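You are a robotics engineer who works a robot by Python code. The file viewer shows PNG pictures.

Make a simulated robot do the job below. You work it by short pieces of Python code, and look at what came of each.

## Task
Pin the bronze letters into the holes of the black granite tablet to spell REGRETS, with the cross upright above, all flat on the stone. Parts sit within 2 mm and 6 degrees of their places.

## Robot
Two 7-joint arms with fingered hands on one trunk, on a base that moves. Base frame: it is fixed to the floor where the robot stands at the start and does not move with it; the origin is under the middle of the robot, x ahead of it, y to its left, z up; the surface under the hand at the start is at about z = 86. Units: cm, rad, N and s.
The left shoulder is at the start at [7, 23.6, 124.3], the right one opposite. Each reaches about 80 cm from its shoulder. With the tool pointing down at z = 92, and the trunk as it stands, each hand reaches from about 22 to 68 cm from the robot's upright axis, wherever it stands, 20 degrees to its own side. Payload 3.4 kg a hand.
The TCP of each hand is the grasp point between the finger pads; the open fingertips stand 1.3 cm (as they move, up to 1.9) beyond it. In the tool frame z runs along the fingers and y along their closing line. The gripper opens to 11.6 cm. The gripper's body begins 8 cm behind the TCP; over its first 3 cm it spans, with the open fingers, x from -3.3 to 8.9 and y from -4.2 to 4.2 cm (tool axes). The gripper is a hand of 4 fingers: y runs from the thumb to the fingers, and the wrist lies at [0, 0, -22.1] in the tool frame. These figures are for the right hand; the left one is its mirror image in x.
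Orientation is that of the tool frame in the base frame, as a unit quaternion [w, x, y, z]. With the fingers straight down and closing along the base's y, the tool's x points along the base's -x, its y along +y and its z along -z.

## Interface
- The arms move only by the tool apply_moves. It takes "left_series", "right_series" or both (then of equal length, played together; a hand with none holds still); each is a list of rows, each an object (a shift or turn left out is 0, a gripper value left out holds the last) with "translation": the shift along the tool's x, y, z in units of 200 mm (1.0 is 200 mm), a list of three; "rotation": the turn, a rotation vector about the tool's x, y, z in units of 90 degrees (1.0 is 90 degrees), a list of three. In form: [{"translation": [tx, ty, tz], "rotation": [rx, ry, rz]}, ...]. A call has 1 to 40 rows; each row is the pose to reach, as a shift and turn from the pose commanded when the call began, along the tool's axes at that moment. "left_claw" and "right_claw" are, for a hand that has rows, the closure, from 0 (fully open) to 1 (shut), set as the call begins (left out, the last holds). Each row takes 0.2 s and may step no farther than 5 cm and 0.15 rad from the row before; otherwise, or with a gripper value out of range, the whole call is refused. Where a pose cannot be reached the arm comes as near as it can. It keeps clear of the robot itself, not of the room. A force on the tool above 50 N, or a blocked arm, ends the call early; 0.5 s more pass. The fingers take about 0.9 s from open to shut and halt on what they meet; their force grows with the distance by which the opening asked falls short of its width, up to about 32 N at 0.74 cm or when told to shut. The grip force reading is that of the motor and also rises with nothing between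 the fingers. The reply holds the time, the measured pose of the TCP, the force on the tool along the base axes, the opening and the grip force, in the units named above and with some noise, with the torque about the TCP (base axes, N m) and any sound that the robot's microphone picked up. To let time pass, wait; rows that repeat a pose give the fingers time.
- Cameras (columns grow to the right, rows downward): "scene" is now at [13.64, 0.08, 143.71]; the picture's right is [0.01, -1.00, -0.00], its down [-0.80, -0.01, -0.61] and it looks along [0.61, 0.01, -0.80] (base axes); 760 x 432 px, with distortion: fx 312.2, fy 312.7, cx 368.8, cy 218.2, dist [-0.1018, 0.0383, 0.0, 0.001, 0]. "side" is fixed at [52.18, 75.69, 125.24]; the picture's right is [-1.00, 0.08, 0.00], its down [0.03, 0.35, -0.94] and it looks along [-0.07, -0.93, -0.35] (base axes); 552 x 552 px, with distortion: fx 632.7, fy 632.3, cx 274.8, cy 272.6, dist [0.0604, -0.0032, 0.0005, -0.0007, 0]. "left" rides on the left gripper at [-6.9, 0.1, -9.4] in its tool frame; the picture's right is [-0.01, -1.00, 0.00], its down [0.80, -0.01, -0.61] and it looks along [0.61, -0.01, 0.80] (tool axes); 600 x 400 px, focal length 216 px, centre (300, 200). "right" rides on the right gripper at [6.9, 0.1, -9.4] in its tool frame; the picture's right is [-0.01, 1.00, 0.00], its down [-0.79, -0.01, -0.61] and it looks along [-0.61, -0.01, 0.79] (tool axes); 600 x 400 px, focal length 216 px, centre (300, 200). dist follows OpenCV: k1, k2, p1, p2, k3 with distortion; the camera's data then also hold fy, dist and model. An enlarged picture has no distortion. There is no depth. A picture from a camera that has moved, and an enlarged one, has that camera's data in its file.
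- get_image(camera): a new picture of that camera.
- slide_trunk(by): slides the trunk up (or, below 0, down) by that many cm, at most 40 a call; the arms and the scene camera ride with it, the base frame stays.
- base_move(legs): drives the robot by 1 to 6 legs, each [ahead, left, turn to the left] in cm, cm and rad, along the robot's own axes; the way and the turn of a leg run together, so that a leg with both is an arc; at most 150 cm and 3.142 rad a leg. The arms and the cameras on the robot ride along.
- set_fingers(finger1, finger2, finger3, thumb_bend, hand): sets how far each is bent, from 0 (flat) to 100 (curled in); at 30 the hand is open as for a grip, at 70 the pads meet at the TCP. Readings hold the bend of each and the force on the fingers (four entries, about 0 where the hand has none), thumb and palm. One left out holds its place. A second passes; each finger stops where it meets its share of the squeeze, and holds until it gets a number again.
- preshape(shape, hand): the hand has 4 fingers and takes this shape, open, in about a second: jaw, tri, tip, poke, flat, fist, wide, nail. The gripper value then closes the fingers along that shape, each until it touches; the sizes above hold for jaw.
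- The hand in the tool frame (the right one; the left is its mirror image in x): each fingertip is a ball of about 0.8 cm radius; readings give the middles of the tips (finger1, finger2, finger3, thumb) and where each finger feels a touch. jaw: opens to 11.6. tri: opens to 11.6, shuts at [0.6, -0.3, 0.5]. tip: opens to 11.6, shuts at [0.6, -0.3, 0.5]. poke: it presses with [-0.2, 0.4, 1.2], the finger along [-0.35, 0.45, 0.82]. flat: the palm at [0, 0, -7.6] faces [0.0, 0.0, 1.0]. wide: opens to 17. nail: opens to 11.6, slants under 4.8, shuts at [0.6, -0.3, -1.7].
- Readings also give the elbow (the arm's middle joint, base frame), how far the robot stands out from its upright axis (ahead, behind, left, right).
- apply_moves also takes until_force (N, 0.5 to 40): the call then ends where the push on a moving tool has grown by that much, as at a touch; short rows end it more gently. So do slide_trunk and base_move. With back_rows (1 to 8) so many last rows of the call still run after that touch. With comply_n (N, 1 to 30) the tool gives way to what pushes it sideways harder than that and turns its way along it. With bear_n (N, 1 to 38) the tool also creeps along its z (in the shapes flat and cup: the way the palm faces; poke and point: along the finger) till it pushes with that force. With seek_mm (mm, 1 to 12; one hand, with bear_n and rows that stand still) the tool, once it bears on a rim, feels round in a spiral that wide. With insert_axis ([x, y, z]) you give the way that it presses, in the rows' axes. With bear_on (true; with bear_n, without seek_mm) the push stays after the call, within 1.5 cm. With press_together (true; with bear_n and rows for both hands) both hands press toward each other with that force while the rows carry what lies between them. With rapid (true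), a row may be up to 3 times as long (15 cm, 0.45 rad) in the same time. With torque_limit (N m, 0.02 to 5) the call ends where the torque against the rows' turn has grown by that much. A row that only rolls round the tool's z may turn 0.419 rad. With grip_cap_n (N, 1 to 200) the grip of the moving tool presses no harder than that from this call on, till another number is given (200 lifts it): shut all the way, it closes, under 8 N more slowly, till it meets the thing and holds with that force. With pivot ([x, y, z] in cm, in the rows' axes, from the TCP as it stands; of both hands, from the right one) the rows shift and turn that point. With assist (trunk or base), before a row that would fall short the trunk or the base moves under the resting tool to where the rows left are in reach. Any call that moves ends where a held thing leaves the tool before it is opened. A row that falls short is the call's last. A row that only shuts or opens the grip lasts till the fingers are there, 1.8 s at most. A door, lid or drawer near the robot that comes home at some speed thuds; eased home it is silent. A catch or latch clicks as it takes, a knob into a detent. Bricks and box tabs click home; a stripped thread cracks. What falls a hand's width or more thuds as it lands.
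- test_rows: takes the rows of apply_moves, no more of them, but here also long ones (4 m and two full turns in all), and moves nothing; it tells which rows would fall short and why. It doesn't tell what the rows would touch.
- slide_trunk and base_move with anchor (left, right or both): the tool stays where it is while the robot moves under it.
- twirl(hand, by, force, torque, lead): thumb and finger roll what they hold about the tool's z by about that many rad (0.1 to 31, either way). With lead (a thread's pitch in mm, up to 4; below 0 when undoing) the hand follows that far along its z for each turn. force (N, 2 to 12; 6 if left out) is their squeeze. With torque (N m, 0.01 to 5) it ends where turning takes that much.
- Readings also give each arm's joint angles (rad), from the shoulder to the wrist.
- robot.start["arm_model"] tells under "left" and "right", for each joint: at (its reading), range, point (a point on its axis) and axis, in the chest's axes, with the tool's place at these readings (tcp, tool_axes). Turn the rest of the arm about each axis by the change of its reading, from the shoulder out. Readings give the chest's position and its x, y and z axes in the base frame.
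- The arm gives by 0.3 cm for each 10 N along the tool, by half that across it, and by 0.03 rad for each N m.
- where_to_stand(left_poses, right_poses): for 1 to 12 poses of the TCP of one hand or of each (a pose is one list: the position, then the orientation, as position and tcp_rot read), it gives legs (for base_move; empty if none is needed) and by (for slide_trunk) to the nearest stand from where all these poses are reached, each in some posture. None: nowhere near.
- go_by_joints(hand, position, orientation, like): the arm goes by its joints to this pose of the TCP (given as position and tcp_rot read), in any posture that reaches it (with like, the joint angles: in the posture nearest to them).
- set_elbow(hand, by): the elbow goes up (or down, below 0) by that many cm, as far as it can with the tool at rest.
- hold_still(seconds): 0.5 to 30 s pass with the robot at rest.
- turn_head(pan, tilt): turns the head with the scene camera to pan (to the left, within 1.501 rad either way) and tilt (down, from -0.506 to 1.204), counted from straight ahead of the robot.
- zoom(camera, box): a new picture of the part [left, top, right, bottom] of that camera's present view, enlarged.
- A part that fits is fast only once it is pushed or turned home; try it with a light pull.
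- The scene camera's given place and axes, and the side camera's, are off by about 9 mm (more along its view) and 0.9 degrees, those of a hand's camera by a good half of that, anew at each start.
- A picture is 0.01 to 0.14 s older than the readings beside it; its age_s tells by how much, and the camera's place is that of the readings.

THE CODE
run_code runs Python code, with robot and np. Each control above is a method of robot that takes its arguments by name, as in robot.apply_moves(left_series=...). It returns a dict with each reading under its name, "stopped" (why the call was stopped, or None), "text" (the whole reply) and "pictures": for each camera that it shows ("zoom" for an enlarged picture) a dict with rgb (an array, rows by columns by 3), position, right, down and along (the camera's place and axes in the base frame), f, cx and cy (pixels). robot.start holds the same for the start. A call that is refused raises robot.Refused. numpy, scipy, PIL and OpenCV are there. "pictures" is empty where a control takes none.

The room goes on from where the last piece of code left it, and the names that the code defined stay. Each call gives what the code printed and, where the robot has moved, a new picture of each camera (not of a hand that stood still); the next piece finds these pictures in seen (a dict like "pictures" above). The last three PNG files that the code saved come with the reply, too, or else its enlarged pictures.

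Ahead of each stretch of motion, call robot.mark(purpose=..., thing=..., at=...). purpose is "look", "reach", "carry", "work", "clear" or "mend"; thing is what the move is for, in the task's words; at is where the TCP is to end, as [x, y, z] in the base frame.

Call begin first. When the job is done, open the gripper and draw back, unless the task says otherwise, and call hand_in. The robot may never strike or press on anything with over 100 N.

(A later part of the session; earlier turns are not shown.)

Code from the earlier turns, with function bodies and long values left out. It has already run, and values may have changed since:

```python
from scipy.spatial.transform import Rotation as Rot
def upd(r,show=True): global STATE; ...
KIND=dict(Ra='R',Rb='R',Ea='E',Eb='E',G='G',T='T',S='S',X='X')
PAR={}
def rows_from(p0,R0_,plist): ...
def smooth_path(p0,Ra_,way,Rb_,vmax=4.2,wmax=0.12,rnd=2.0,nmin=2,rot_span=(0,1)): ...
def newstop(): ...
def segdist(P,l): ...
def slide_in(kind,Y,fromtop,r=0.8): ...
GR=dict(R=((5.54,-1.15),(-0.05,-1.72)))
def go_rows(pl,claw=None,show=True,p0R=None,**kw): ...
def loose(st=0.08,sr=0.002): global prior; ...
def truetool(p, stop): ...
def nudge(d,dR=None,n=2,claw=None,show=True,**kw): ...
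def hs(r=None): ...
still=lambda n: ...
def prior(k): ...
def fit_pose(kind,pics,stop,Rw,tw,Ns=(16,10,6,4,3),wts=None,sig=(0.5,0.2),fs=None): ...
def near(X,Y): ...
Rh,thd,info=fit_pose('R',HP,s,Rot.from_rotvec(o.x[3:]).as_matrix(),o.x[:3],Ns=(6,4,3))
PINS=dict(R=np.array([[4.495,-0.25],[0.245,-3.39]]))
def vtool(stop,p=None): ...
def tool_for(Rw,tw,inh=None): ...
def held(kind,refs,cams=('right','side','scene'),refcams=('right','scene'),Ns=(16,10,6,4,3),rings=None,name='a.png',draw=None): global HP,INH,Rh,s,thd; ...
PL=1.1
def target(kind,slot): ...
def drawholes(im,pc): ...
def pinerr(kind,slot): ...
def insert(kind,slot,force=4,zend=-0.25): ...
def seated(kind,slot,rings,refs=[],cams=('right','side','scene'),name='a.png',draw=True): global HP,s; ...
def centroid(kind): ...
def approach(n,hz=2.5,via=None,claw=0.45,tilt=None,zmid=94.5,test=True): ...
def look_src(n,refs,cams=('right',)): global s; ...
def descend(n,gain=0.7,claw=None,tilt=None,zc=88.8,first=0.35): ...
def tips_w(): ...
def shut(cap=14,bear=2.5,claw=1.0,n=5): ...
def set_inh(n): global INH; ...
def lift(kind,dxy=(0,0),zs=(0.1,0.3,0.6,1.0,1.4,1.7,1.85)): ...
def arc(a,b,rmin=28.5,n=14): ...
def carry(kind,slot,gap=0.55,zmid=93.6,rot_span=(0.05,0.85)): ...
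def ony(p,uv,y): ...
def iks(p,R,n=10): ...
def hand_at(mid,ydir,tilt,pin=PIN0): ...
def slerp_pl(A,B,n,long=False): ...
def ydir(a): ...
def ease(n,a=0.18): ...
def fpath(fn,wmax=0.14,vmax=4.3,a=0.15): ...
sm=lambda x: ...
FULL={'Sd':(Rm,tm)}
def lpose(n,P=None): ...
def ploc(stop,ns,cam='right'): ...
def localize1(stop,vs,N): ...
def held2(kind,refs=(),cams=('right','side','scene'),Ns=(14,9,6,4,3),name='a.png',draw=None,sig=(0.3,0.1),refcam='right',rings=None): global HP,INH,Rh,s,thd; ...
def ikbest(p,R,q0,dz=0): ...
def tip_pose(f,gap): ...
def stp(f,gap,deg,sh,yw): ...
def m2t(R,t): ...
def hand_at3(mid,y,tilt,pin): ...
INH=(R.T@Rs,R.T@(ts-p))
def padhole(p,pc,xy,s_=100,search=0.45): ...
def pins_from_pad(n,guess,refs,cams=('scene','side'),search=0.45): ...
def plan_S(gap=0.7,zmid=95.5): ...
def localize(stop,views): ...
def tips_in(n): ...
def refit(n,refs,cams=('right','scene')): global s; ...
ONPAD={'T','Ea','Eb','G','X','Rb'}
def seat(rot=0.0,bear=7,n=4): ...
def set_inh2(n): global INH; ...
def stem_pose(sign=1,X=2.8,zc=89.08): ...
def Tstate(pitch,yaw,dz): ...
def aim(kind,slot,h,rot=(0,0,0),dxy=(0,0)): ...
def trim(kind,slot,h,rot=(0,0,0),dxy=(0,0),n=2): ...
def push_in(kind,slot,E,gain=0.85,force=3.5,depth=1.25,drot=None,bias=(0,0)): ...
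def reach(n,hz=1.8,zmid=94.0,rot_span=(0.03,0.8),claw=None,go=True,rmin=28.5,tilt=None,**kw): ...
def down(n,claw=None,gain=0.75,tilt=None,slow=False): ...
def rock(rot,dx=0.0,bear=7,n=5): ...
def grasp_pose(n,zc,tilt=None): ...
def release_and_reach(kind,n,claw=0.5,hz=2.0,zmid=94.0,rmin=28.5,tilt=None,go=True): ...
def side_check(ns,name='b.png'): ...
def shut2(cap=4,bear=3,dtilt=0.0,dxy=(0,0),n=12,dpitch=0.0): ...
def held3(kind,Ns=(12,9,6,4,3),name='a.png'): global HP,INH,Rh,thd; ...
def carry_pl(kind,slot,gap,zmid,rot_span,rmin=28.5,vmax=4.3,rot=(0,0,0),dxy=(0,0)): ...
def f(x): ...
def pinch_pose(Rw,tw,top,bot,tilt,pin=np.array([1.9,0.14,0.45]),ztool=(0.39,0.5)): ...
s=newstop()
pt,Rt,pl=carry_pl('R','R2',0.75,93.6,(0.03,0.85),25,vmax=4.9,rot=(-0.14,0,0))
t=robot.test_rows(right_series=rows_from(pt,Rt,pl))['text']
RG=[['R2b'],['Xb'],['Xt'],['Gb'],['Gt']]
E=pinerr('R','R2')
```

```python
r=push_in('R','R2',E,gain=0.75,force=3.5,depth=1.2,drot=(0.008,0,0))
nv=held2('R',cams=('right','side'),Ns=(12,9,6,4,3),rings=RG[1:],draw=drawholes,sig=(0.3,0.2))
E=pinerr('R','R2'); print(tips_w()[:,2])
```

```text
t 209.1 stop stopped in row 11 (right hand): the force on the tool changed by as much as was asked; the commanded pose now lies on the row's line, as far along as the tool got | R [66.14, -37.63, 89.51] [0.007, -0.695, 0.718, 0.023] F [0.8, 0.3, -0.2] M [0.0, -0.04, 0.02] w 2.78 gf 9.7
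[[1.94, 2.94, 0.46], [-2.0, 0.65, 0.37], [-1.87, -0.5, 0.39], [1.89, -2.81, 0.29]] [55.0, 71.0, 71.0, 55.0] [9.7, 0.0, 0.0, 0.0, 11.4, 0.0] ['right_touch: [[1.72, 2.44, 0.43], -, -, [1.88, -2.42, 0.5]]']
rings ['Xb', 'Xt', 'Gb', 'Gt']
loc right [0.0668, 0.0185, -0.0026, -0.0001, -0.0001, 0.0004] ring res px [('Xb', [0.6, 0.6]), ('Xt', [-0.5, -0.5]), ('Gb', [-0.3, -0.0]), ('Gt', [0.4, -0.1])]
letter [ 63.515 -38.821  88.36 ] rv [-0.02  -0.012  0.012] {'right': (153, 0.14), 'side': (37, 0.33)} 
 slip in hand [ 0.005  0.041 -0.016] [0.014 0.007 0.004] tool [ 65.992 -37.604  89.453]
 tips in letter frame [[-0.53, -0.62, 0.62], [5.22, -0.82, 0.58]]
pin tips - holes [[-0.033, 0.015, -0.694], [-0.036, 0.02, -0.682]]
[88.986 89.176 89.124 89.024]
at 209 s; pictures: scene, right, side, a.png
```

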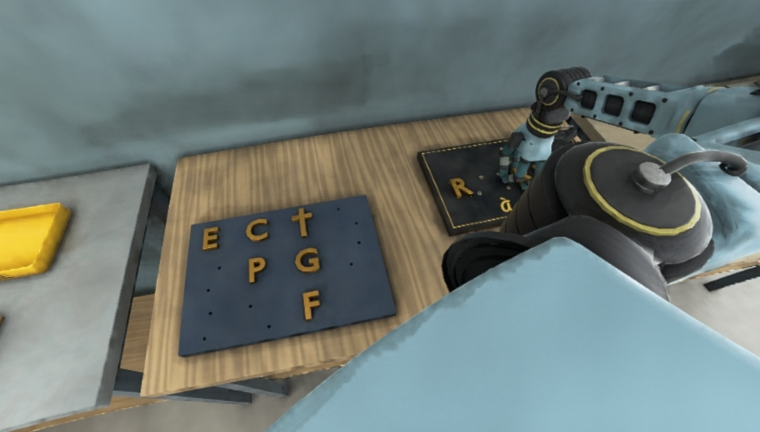

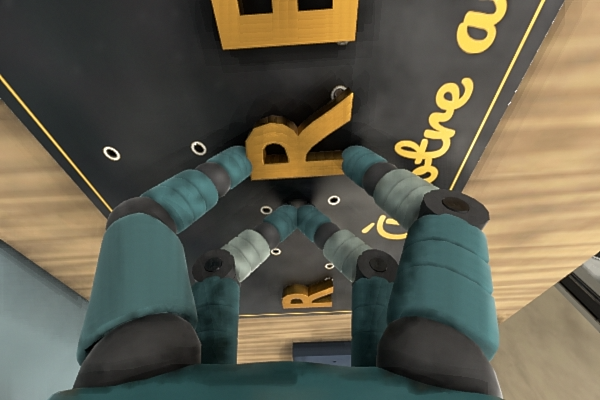

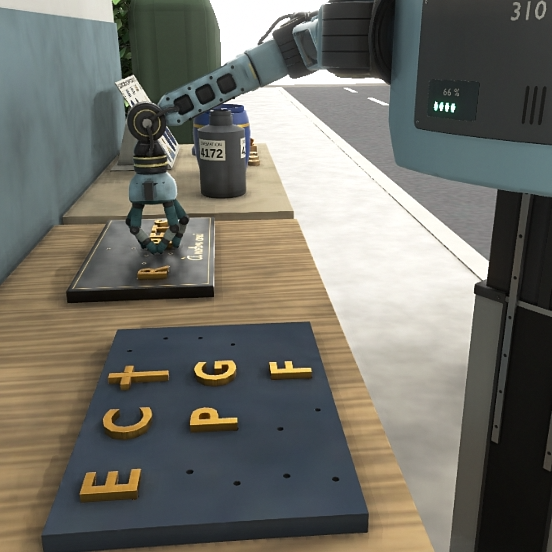

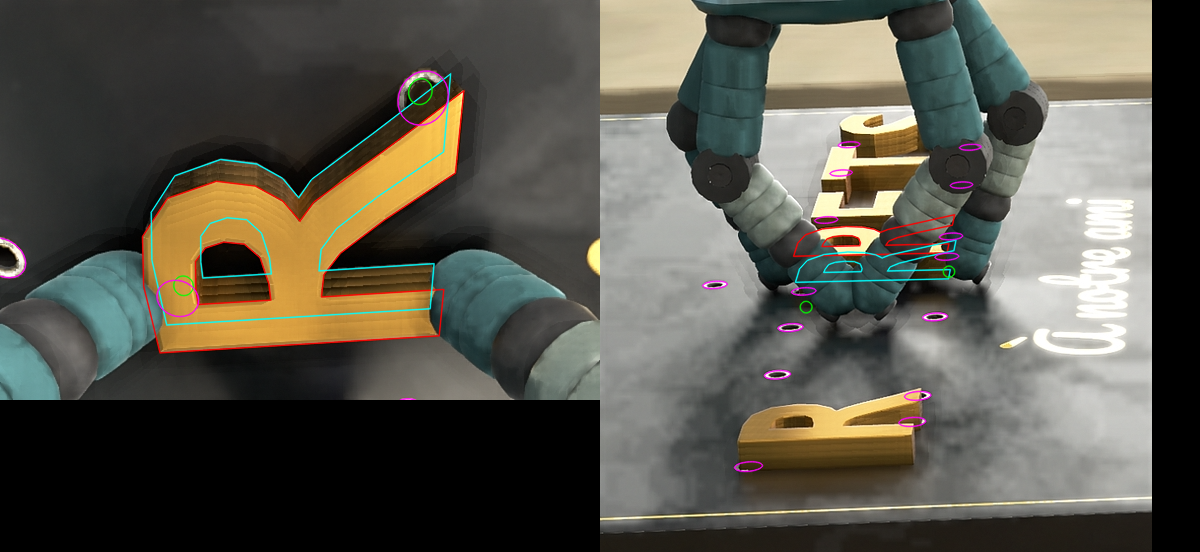

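```python
pt,Rt=vtool(s); ONPAD.discard('Rb'); FULL.pop('Rb',None)
robot.mark(purpose='clear',thing='bronze letter R',at=[float(x) for x in pt])
r=upd(robot.apply_moves(right_series=still(1),right_claw=0.49,grip_cap_n=8)); hs()
R_,t_,nv=seated('R','R2',[['Xb'],['Xt'],['Gb'],['Gt']],cams=('right','side'))
```

```text
t 210.6 stop None | R [65.97, -37.58, 89.61] [0.007, -0.695, 0.719, 0.021] F [1.6, 0.1, 1.2] M [-0.04, -0.06, 0.01] w 5.88 gf 0.1
[[1.86, 3.85, 0.51], [-1.85, 3.7, 0.49], [-1.89, -3.73, 0.48], [1.78, -3.67, 0.43]] [49.0, 50.0, 50.0, 50.0] [0.0, 0.1, 0.1, 0.0, 1.2, 0.0] ['right_touch: [-, -, -, [2.33, -4.08, 1.38]]']
rings [('right', 'Xb'), ('right', 'Xt'), ('right', 'Gb'), ('right', 'Gt')]
loc right [0.1179, 0.0188, 0.0527, 0.0001, -0.0, 0.0] ring res px [('Xb', [1.5, 1.2]), ('Xt', [-0.9, -0.5]), ('Gb', [-0.3, -0.4]), ('Gt', [0.0, -0.4])]
off target [-0.035  0.003 -0.007] rv [ 0.003 -0.    -0.001] {'right': (147, 0.16), 'side': (39, 0.31)} corner heights [-0.01 -0.01 -0.01 -0.01 -0.01 -0.01]
at 211 s; pictures: scene, right, side, a.png
```

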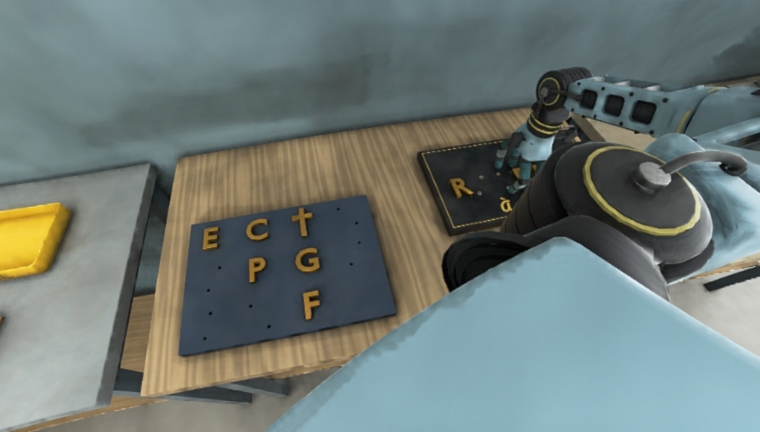

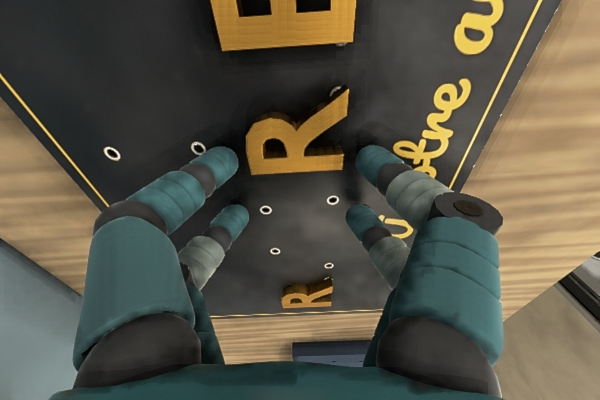

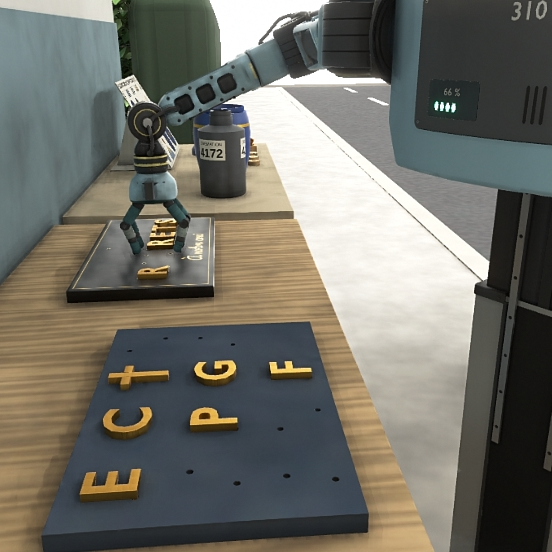

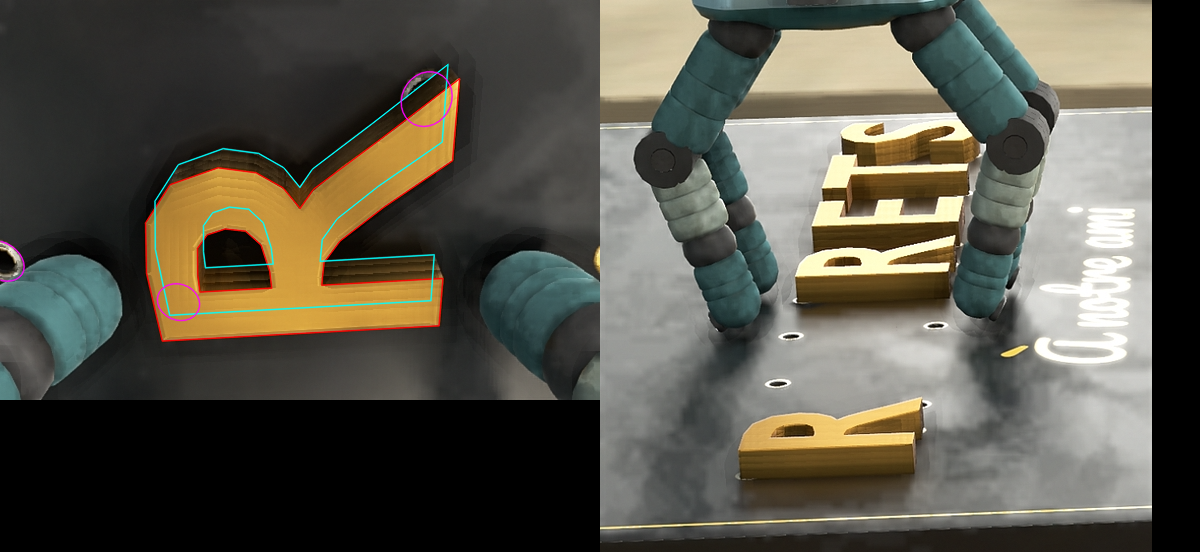

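```python
KIND['R2']='R'; PAR['L','R2']=np.r_[t_[:2],Rot.from_matrix(R_).as_rotvec()[2]]
PIN0=np.array([1.9,0.11,0.44]); GR['G']=((5.46,-2.56),(-0.62,-2.56)); TILT=np.radians(3.6)
def reach(n,hz=2.0,zmid=94.0,rot_span=(0.03,0.8),claw=None,go=True,rmin=27,tilt=None,**kw):
    pg,Rg=grasp_pose(n,88.9,tilt); pt,Rt=vtool(s); ph=pg+[0,0,hz]
    up=[(pt+[0,0,dz],Rt) for dz in (0.5,1.5)]; p1=up[-1][0]
    u=(ph-p1)/np.linalg.norm(ph-p1); a=p1+u*1.5; a[2]=zmid; b=ph-u*1.5; b[2]=zmid
    pl=up+smooth_path(p1,Rt,[a]+arc(a,b,rmin)+[b,ph],Rg,vmax=4.7,wmax=0.14,rnd=1.2,rot_span=rot_span)[1:]
    t=robot.test_rows(right_series=rows_from(pt,Rt,pl+[(pg,Rg)]))['text']; print(len(pl),t[:300])
    if not t.startswith('every row') or not go: return None
    robot.mark(purpose='reach',thing='bronze '+('cross' if KIND[n]=='X' else 'letter '+KIND[n]),at=[float(x) for x in pg])
    r=go_rows(pl,p0R=(pt,Rt),claw=claw,**kw); hs(); print(r['right_elbow'],r['right_joint angles'],'out of reach' in r['text']); return r
r=reach('G')
if r:
    nv,pt,Rt=look_src('G',['G','X']); pg,Rg=grasp_pose('G',88.9); print(pg-pt,Rot.from_matrix(Rg@Rt.T).as_rotvec())
```

```text
16 every row is in reach
right fingertips at the last pose, as now bent (base frame): [[51.3, 9.7, 89.0], [51.4, 13.5, 89.3], [58.8, 13.5, 89.1], [58.8, 9.8, 88.9]]
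t 214.8 stop None | R [55.05, 11.38, 91.65] [0.019, -0.706, 0.707, 0.029] F [-0.4, 0.2, 0.2] M [0.0, -0.02, 0.0] w 5.88 gf 0.0
[[1.86, 3.85, 0.51], [-1.85, 3.7, 0.49], [-1.89, -3.73, 0.48], [1.87, -3.69, 0.49]] [50.0, 50.0, 50.0, 50.0] [0.0, 0.0, 0.0, 0.0, 0.0, 0.0] []
[61.3, -18.38, 123.12] [1.504, 0.915, -1.887, 2.149, -1.822, 1.215, 1.885] False
right G [-3.  6.] 0.96 174 | right X [1. 5.] 0.93 184 | 
loc right [0.0329, -0.0487, -0.1049, 0.0005, 0.0003, -0.0004] rms 0.117
[-0.205  0.057 -2.158] [-0.004  0.006  0.004]
at 215 s; pictures: scene, right, side, 1415_zoom.png, 1416_zoom.png
```

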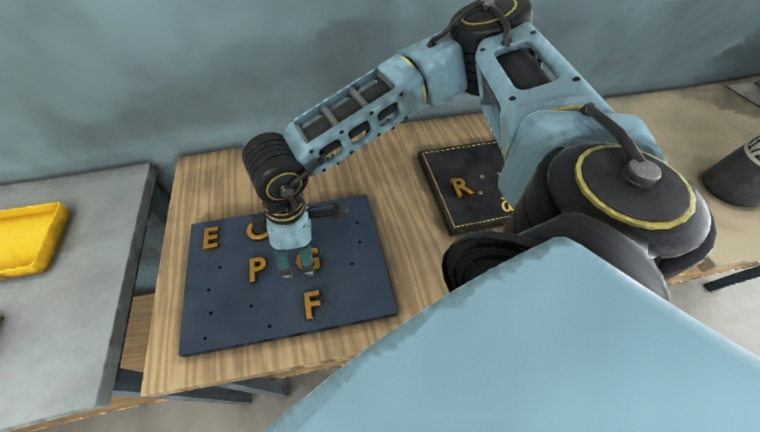

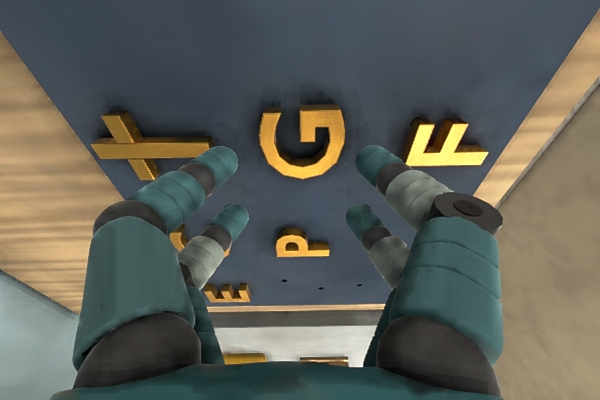

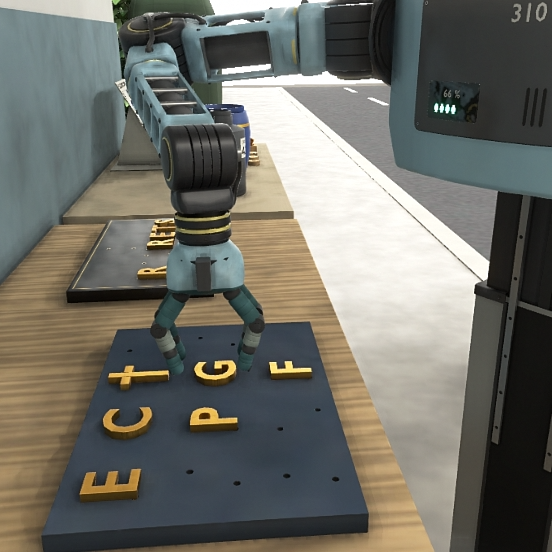

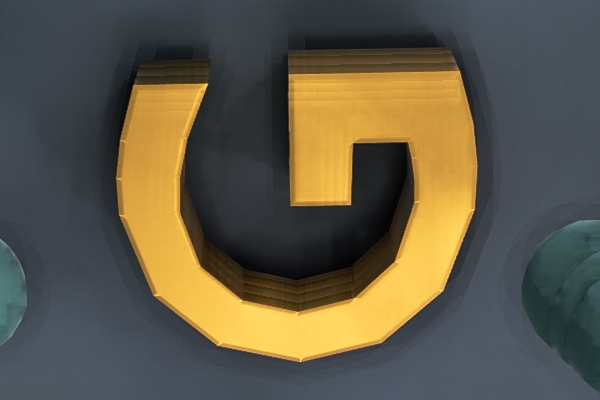

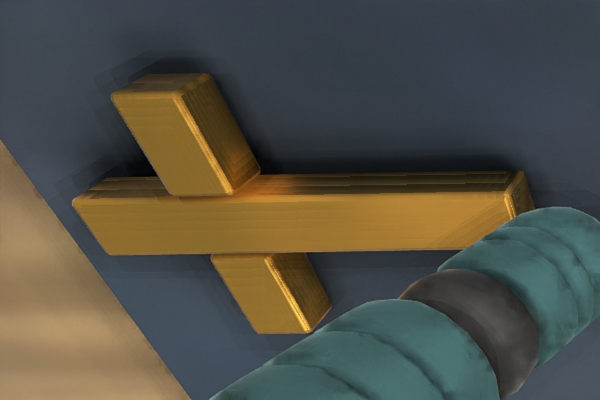

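```python
G0pose=lpose('G')
r=down('G')
s=newstop(); nv=ploc(s,['G','X']); tips_in('G'); print(tips_w()[:,2].round(2)); pg,Rg=grasp_pose('G',88.9); pt,Rt=vtool(s); print(pg-pt,Rot.from_matrix(Rg@Rt.T).as_rotvec())
```

```text
t 217.0 stop stopped in row 8 (right hand): the force on the tool changed by as much as was asked; the commanded pose now lies on the row's line, as far along as the tool got | R [54.9, 11.65, 89.57] [0.012, -0.705, 0.708, 0.03] F [-0.8, 0.4, 1.7] M [-0.03, -0.05, -0.03] w 5.83 gf 0.1
[[1.86, 3.85, 0.51], [-1.85, 3.7, 0.49], [-1.89, -3.73, 0.48], [1.87, -3.69, 0.49]] [50.0, 50.0, 50.0, 50.0] [0.0, 0.1, 0.1, 0.0, 1.1, 0.0] ['right_touch: [-, -, -, [2.33, -4.05, 1.28]]']
ploc [-0.09   0.025 -0.032 -0.    -0.001  0.   ] [('G', 176, 0.25), ('X', 159, 0.18)]
tips in letter frame [[-1.25, -2.48, 1.03], [6.28, -2.52, 0.85]]
[89.03 89.26 89.08 88.85]
[-0.076 -0.026 -0.093] [ 0.005 -0.004  0.003]
at 217 s; pictures: scene, right, side, 1422_zoom.png, 1423_zoom.png
```

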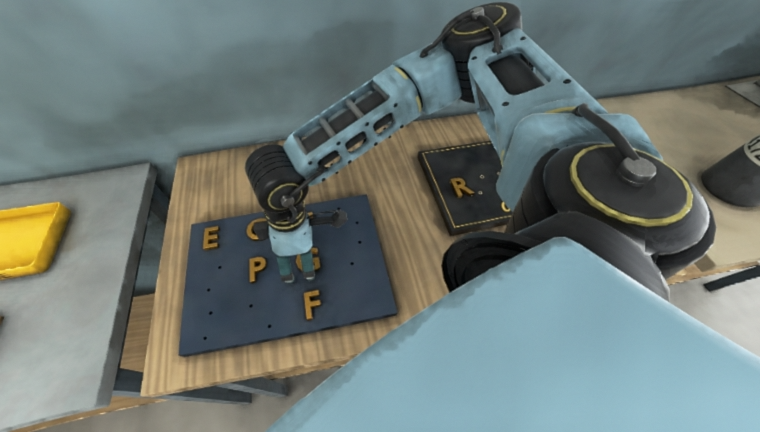

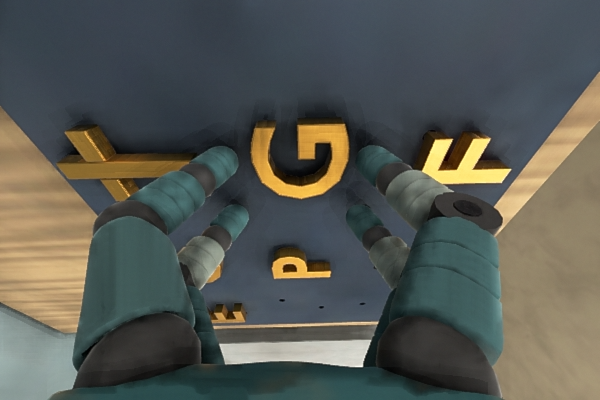

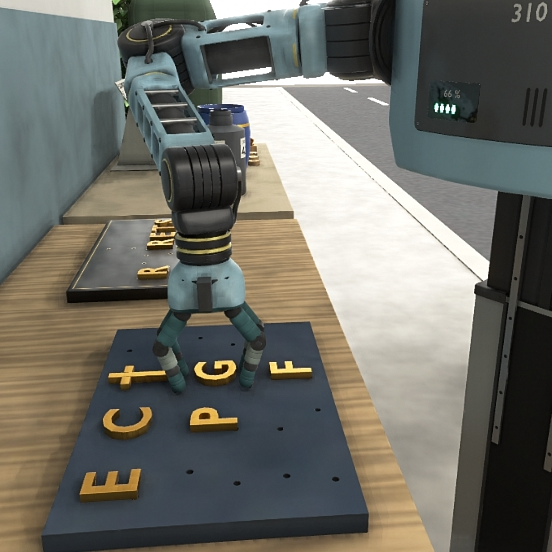

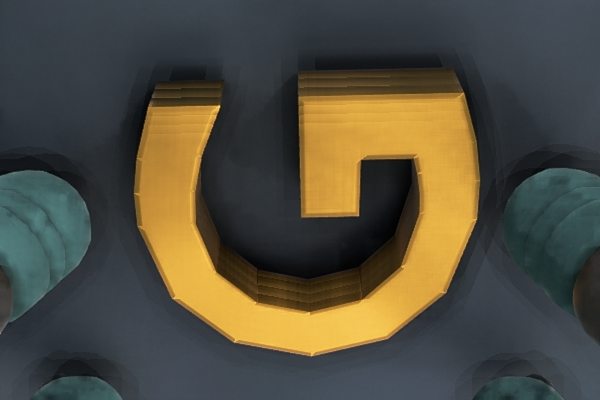

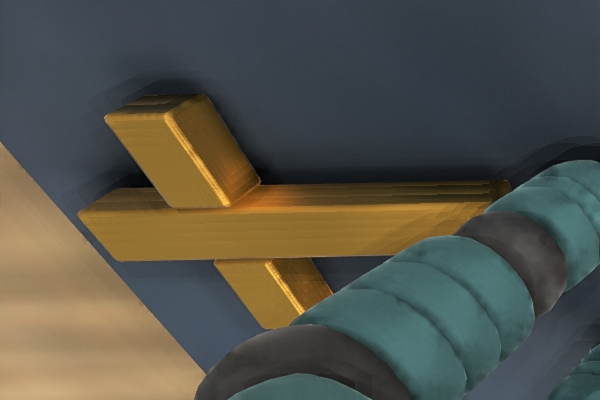

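```python
r=shut2(cap=4.5,bear=3.5,dxy=(-0.07,-0.04),dpitch=-0.008,n=12)
R,t=refit('G',['X'],cams=('right','scene','side')); tips_in('G'); print(tips_w()[:,2].round(2))
```

```text
t 217.7 stop None | R [54.85, 11.6, 89.53] [0.018, -0.706, 0.708, 0.028] F [0.1, -0.1, 2.8] M [-0.09, -0.12, -0.03] w 5.94 gf 0.0
t 220.8 stop None | R [54.88, 11.63, 89.49] [0.019, -0.706, 0.707, 0.027] F [1.2, -0.1, 3.3] M [-0.12, -0.09, 0.03] w 3.01 gf 4.4
[[1.96, 3.12, 0.4], [-1.88, 0.64, 0.35], [-1.92, -0.69, 0.4], [1.9, -3.01, 0.42]] [54.0, 71.0, 71.0, 54.0] [3.4, 0.0, 0.0, 0.1, 6.4, 0.1] ['right_touch: [[1.95, 2.52, 0.55], -, -, [2.1, -2.89, 0.9]]']
ploc [ 0.01  -0.096 -0.009  0.001  0.     0.001] [('X', 170, 0.15)]
ploc [ 0.011 -0.     0.002  0.     0.001 -0.   ] [('X', 15, 0.13)]
G moved [ 0.08  -0.004  0.03 ] [0.001 0.001 0.004] {'right': (172, 0.31), 'scene': (67, 0.79), 'side': (49, 1.03)}
tips in letter frame [[-0.61, -2.62, 1.01], [5.52, -2.58, 0.91]]
[89.01 89.27 89.2  88.91]
at 221 s; pictures: scene, right, side, 1437_zoom.png, 1439_zoom.png, 1441_zoom.png
```

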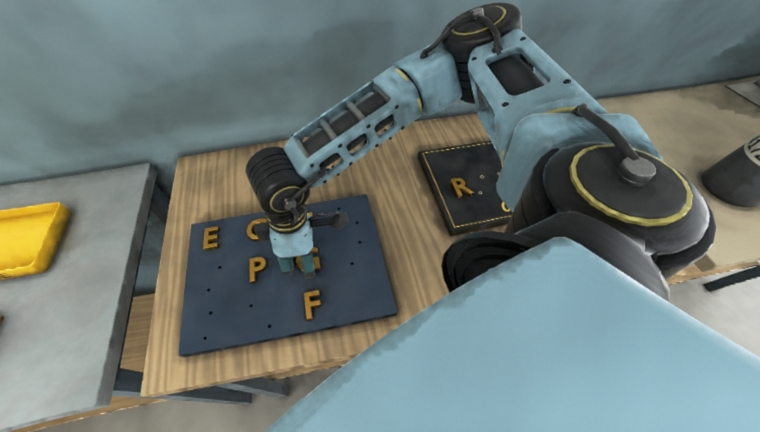

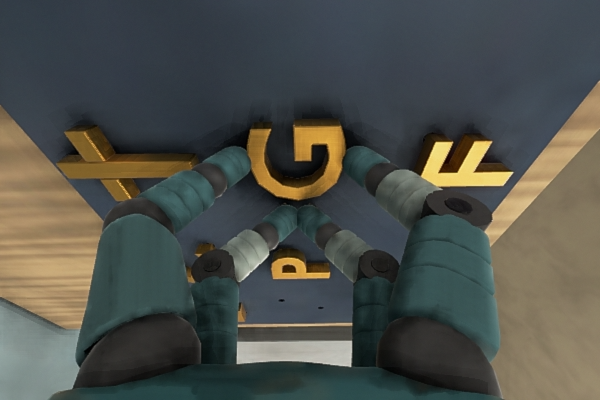

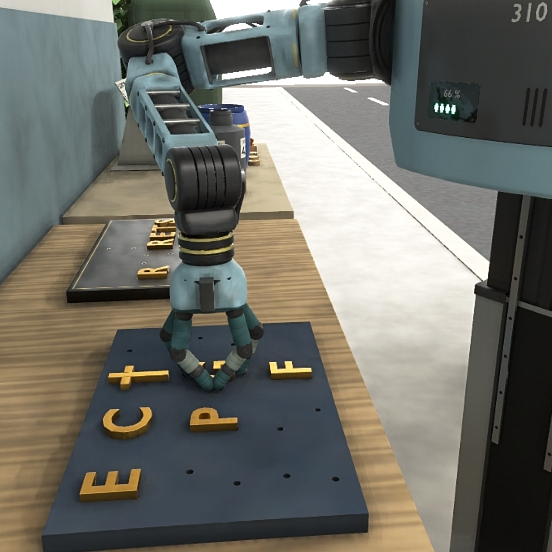

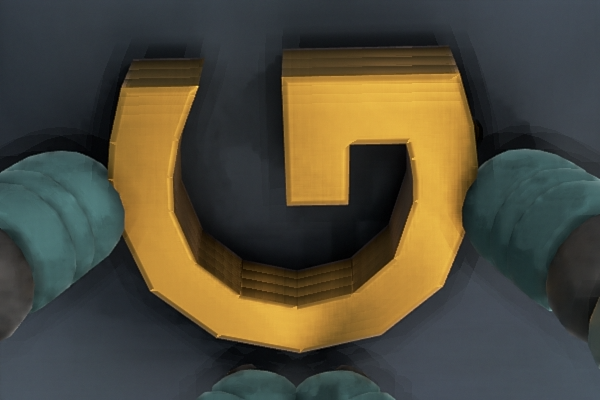

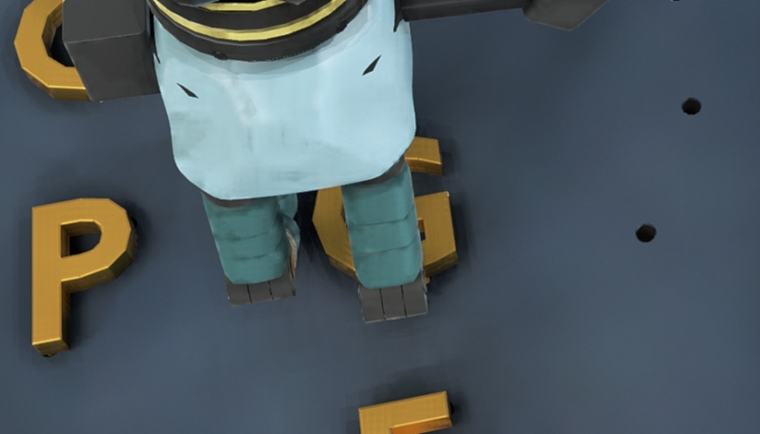

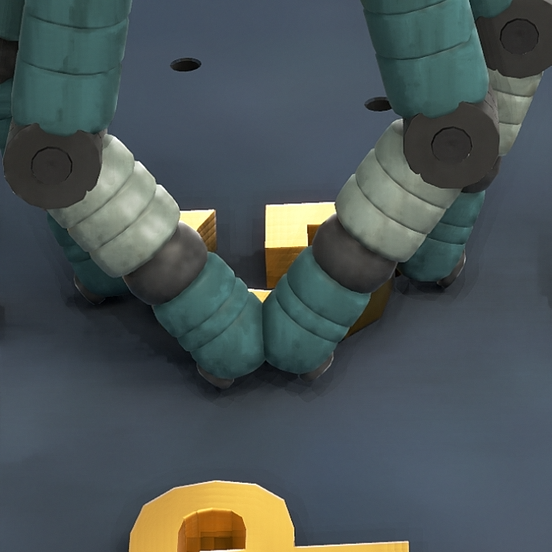

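```python
PAR['L','G']=np.r_[t[:2],Rot.from_matrix(R).as_rotvec()[2]]
def rock(rot,dx=0.0,bear=7,n=4):
    pt,Rt=vtool(s); T=tips_w(); c=T[0] if rot>0 else T[3]
    pl=[]
    for i in range(n):
        f=min(1,(i+1)/2); dR=Rot.from_rotvec(-Rt[:,0]*rot*f).as_matrix(); pl.append((c+dR@(pt-c)+[dx*f,0,0],dR@Rt))
    r=go_rows(pl,p0R=(pt,Rt),bear_n=bear); hs(); return r
r=rock(-0.028,dx=-0.05)
R,t=refit('G',['X'],cams=('right','scene','side')); PAR['L','G']=np.r_[t[:2],Rot.from_matrix(R).as_rotvec()[2]]; ploc(s,['G','X']); tips_in('G'); print(tips_w()[:,2].round(2), PAR['L','G'][:2]-G0pose[1][:2])
```

```text
t 221.8 stop None | R [54.73, 11.58, 89.36] [0.024, -0.706, 0.708, 0.019] F [-0.1, -0.2, 6.5] M [-0.15, 0.23, -0.01] w 3.0 gf 4.4
[[1.87, 3.0, 0.44], [-1.88, 0.64, 0.35], [-1.92, -0.69, 0.4], [1.9, -3.01, 0.42]] [55.0, 71.0, 71.0, 54.0] [10.7, 0.0, 0.0, 0.1, 4.9, 0.0] ['right_touch: [[2.09, 2.9, 0.95], -, -, [1.77, -2.55, 0.5]]']
ploc [-0.068  0.106 -0.062 -0.001 -0.001 -0.001] [('X', 175, 0.25)]
ploc [ 0.011  0.002  0.002 -0.     0.001 -0.   ] [('X', 19, 0.2)]
G moved [ 0.003  0.01  -0.021] [-0.003 -0.002 -0.001] {'right': (166, 0.33), 'scene': (58, 0.57), 'side': (48, 0.61)}
ploc [-0.073  0.11  -0.08  -0.001 -0.    -0.   ] [('G', 168, 0.31), ('X', 171, 0.22)]
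tips in letter frame [[-0.63, -2.5, 0.83], [5.38, -2.58, 0.88]]
[88.83 89.17 89.13 88.89] [0.084 0.006]
at 222 s; pictures: scene, side, 1457_zoom.png, 1459_zoom.png, 1460_zoom.png
```

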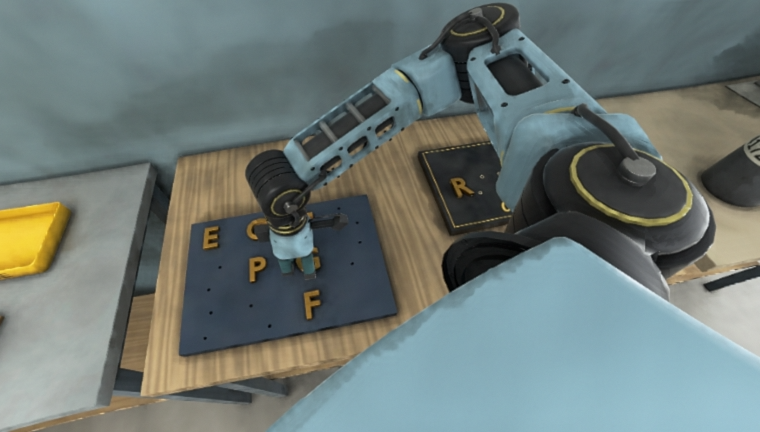

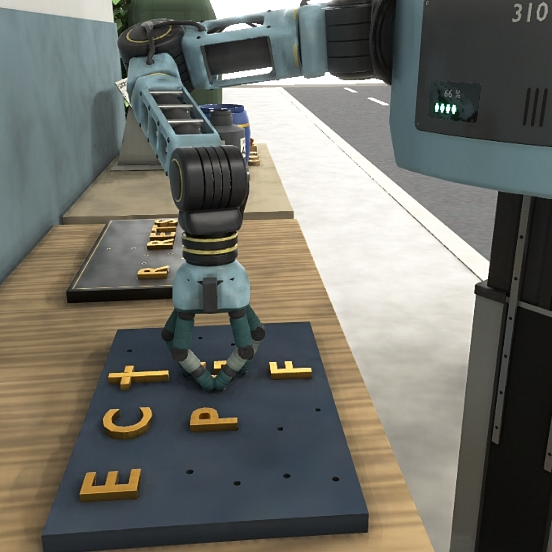

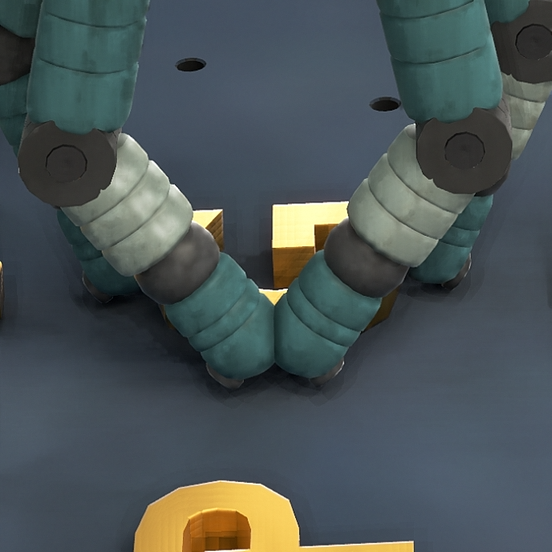

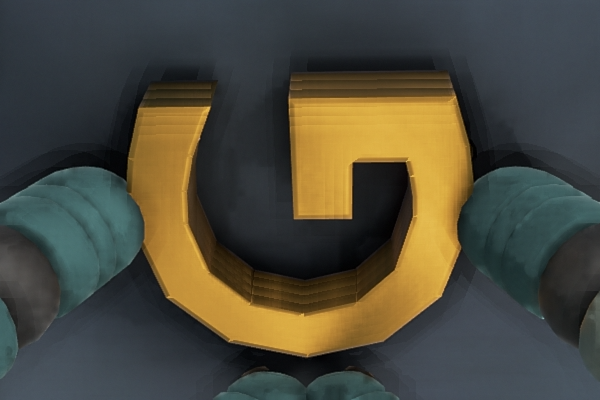

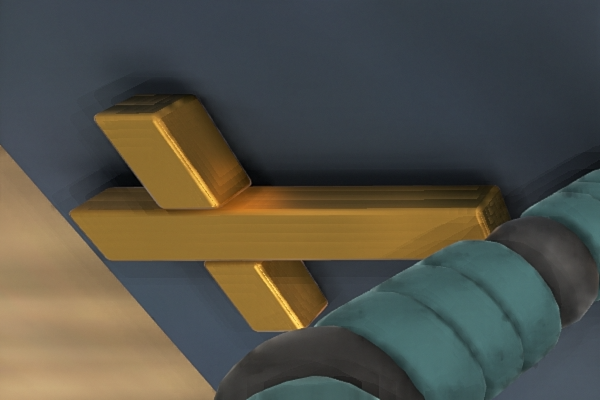

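```python
set_inh2('G'); PINS['G']=np.array([[4.6,-2.5],[0.27,-3.05]])
def lift_aside(kind,dx=0.0,side=-0.85,top=1.75):
    p0,Ra_=vtool(s); way=[(0,0.2),(0,0.55),(0,1.05),(0,1.5),(0.1,top),(0.6,top),(1.0,top-0.03)]
    pl=[(p0+[dx,side*f,dz],Ra_) for f,dz in way]
    robot.mark(purpose='carry',thing='bronze '+('cross' if kind=='X' else 'letter '+kind),at=[float(x) for x in pl[-1][0]])
    r=go_rows(pl,p0R=(p0,Ra_)); hs(); return r
r=lift_aside('G',dx=-0.04)
nv=held2('G',refs=['X'],cams=('right','scene','side'),Ns=(12,9,6,4,3))
print([(Rh@np.r_[p,-PL]+thd).round(2) for p in PINS['G']])
FULL['G']=G0pose; print(pins_from_pad('G',PINS['G'],['X','Ea'])); FULL.pop('G')
```

```text
t 223.6 stop None | R [54.8, 10.65, 90.88] [0.028, -0.706, 0.707, 0.019] F [-0.3, 0.1, -1.0] M [0.02, -0.04, 0.02] w 2.96 gf 4.8
[[1.9, 3.15, 0.39], [-1.88, 0.64, 0.35], [-1.92, -0.69, 0.4], [1.9, -3.01, 0.42]] [54.0, 71.0, 71.0, 54.0] [3.4, 0.0, 0.0, 0.0, 3.6, 0.0] ['right_touch: [[1.87, 2.52, 0.53], -, -, [1.79, -2.36, 0.5]]']
ploc [-0.014 -0.056 -0.025  0.001 -0.     0.   ] [('X', 161, 0.16)]
letter [52.323 11.333 89.204] rv [-0.021 -0.027  0.008] {'right': (161, 0.31), 'scene': (67, 0.56), 'side': (26, 0.62)} 
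 slip in hand [-0.008  0.07   0.112] [ 0.022  0.024 -0.003] tool [54.759 10.657 90.842]
 tips in letter frame [[-0.7, -2.56, 1.06], [5.46, -2.61, 0.93]]
[array([56.97,  8.85, 88.28]), array([52.64,  8.26, 88.18])]
ploc [ 0.012 -0.    -0.005  0.     0.    -0.   ] [('X', 12, 0.49), ('Ea', 196, 0.18)]
G scene [ 4.106 -2.222] 0.46 0.326
G scene [ 0.172 -2.76 ] 0.38 0.329
G side [ 4.598 -2.466] 0.93 0.319
G side [ 0.26  -3.029] 0.94 0.323
[[[ 4.106 -2.222]
  [ 0.172 -2.76 ]]

 [[ 4.598 -2.466]
  [ 0.26  -3.029]]]
at 224 s; pictures: scene, right, side, a.png
```

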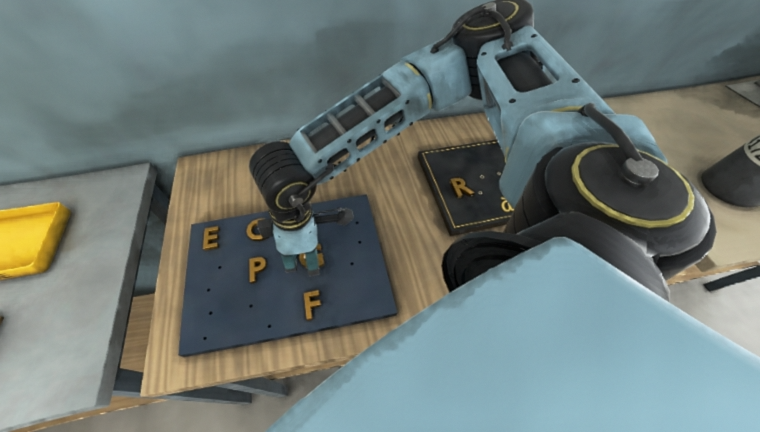

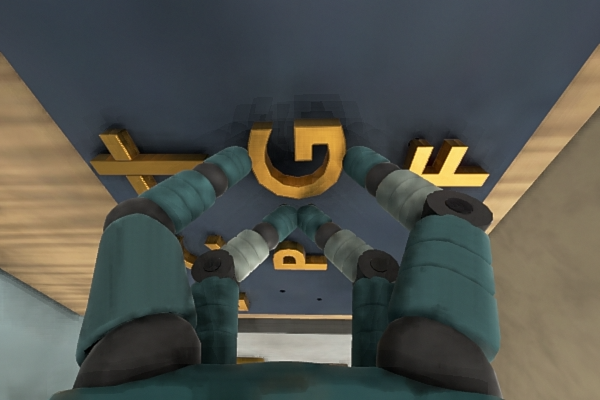

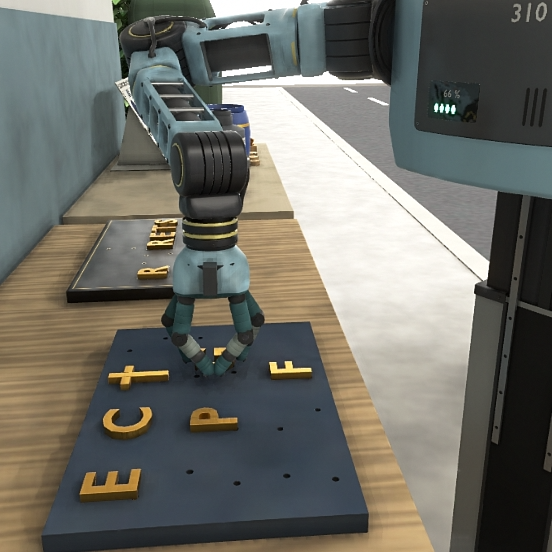

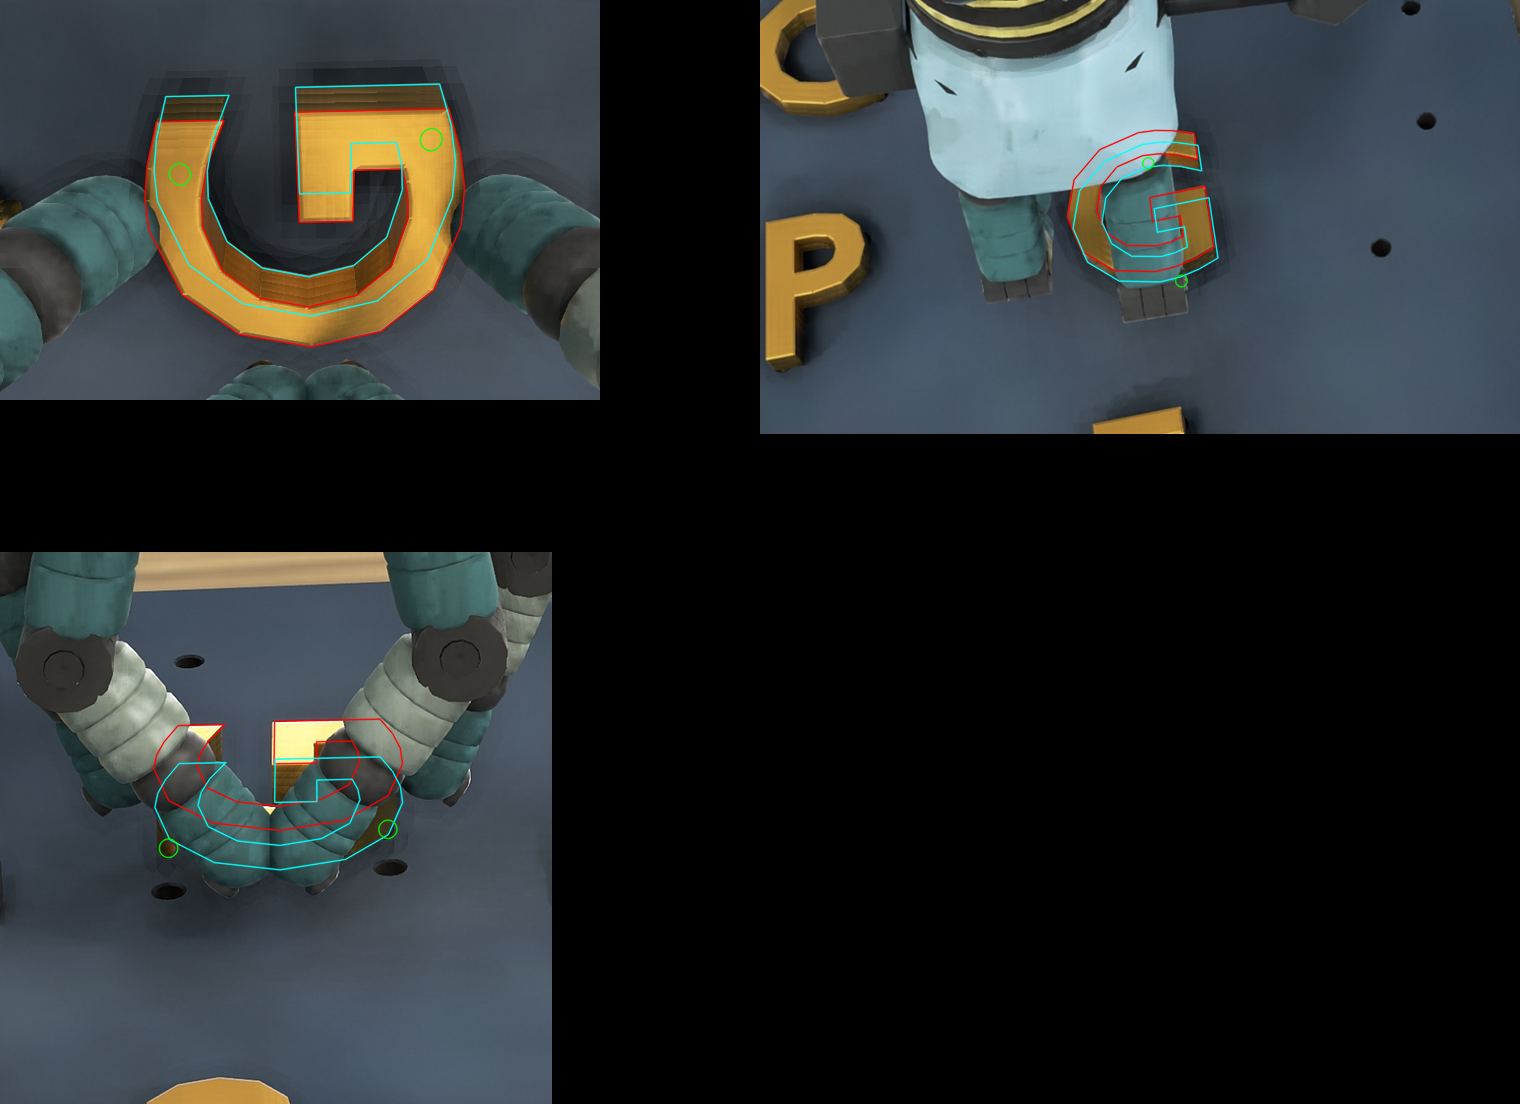

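```python
def dab(kind,zt=0.55,extra=0.2,dtilt=0.0,force=18):
    pt,Rt=vtool(s); T=tips_w(); c=(T[0]+T[3])/2; d=c[2]-(88+PL+zt)+extra; print('travel',d,T[:,2].round(2))
    dp=(T[3,2]-T[0,2])/6.0; pl=[]
    for f in (0.18,0.42,0.66,0.86,1,1,1):
        dR=Rot.from_rotvec(-Rt[:,0]*dp*min(1,f*2)-Rt[:,1]*dtilt*sm((f-0.25)/0.75)).as_matrix(); pl.append((c+dR@(pt-c)-[0,0,d*f],dR@Rt))
    robot.mark(purpose='work',thing='bronze '+('cross' if kind=='X' else 'letter '+kind)+', pressed deeper into the pinch on its pins',at=[float(x) for x in pl[-1][0]])
    r=go_rows(pl,p0R=(pt,Rt),until_force=force); hs(); return r
r=dab('G')
INH=(INH[0],INH[1]+[0,0,-0.38])
nv=held2('G',refs=['X'],cams=('right','scene','side'),Ns=(20,14,9,6,4,3))
print([(Rh@np.r_[p,-PL]+thd).round(2) for p in PINS['G']])
```

```text
travel 0.8618720800534134 [90.29 90.61 90.58 90.33]
t 225.2 stop None | R [54.75, 10.55, 90.11] [-0.022, 0.708, -0.706, -0.02] F [0.8, 0.3, 2.9] M [-0.04, 0.0, 0.0] w 2.95 gf 5.4
[[1.9, 3.15, 0.39], [-1.88, 0.64, 0.35], [-1.92, -0.69, 0.4], [1.9, -3.01, 0.42]] [54.0, 71.0, 71.0, 54.0] [4.1, 0.0, 0.1, 0.1, 4.3, 0.0] ['right_touch: [[1.79, 2.4, 0.42], -, -, [1.8, -2.43, 0.33]]']
ploc [-0.037 -0.067 -0.053  0.001 -0.001  0.   ] [('X', 152, 0.19)]
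letter [52.314 11.382 88.694] rv [-0.13  -0.016  0.002] {'right': (166, 0.31), 'scene': (63, 0.66), 'side': (54, 0.29)} 
 slip in hand [-0.149  0.011 -0.078] [-0.002  0.103  0.009] tool [54.757 10.654 90.098]
 tips in letter frame [[-0.7, -2.7, 0.56], [5.46, -2.69, 0.45]]
[array([56.93,  8.77, 88.  ]), array([52.6 ,  8.22, 88.  ])]
at 225 s; pictures: scene, right, side, a.png
```

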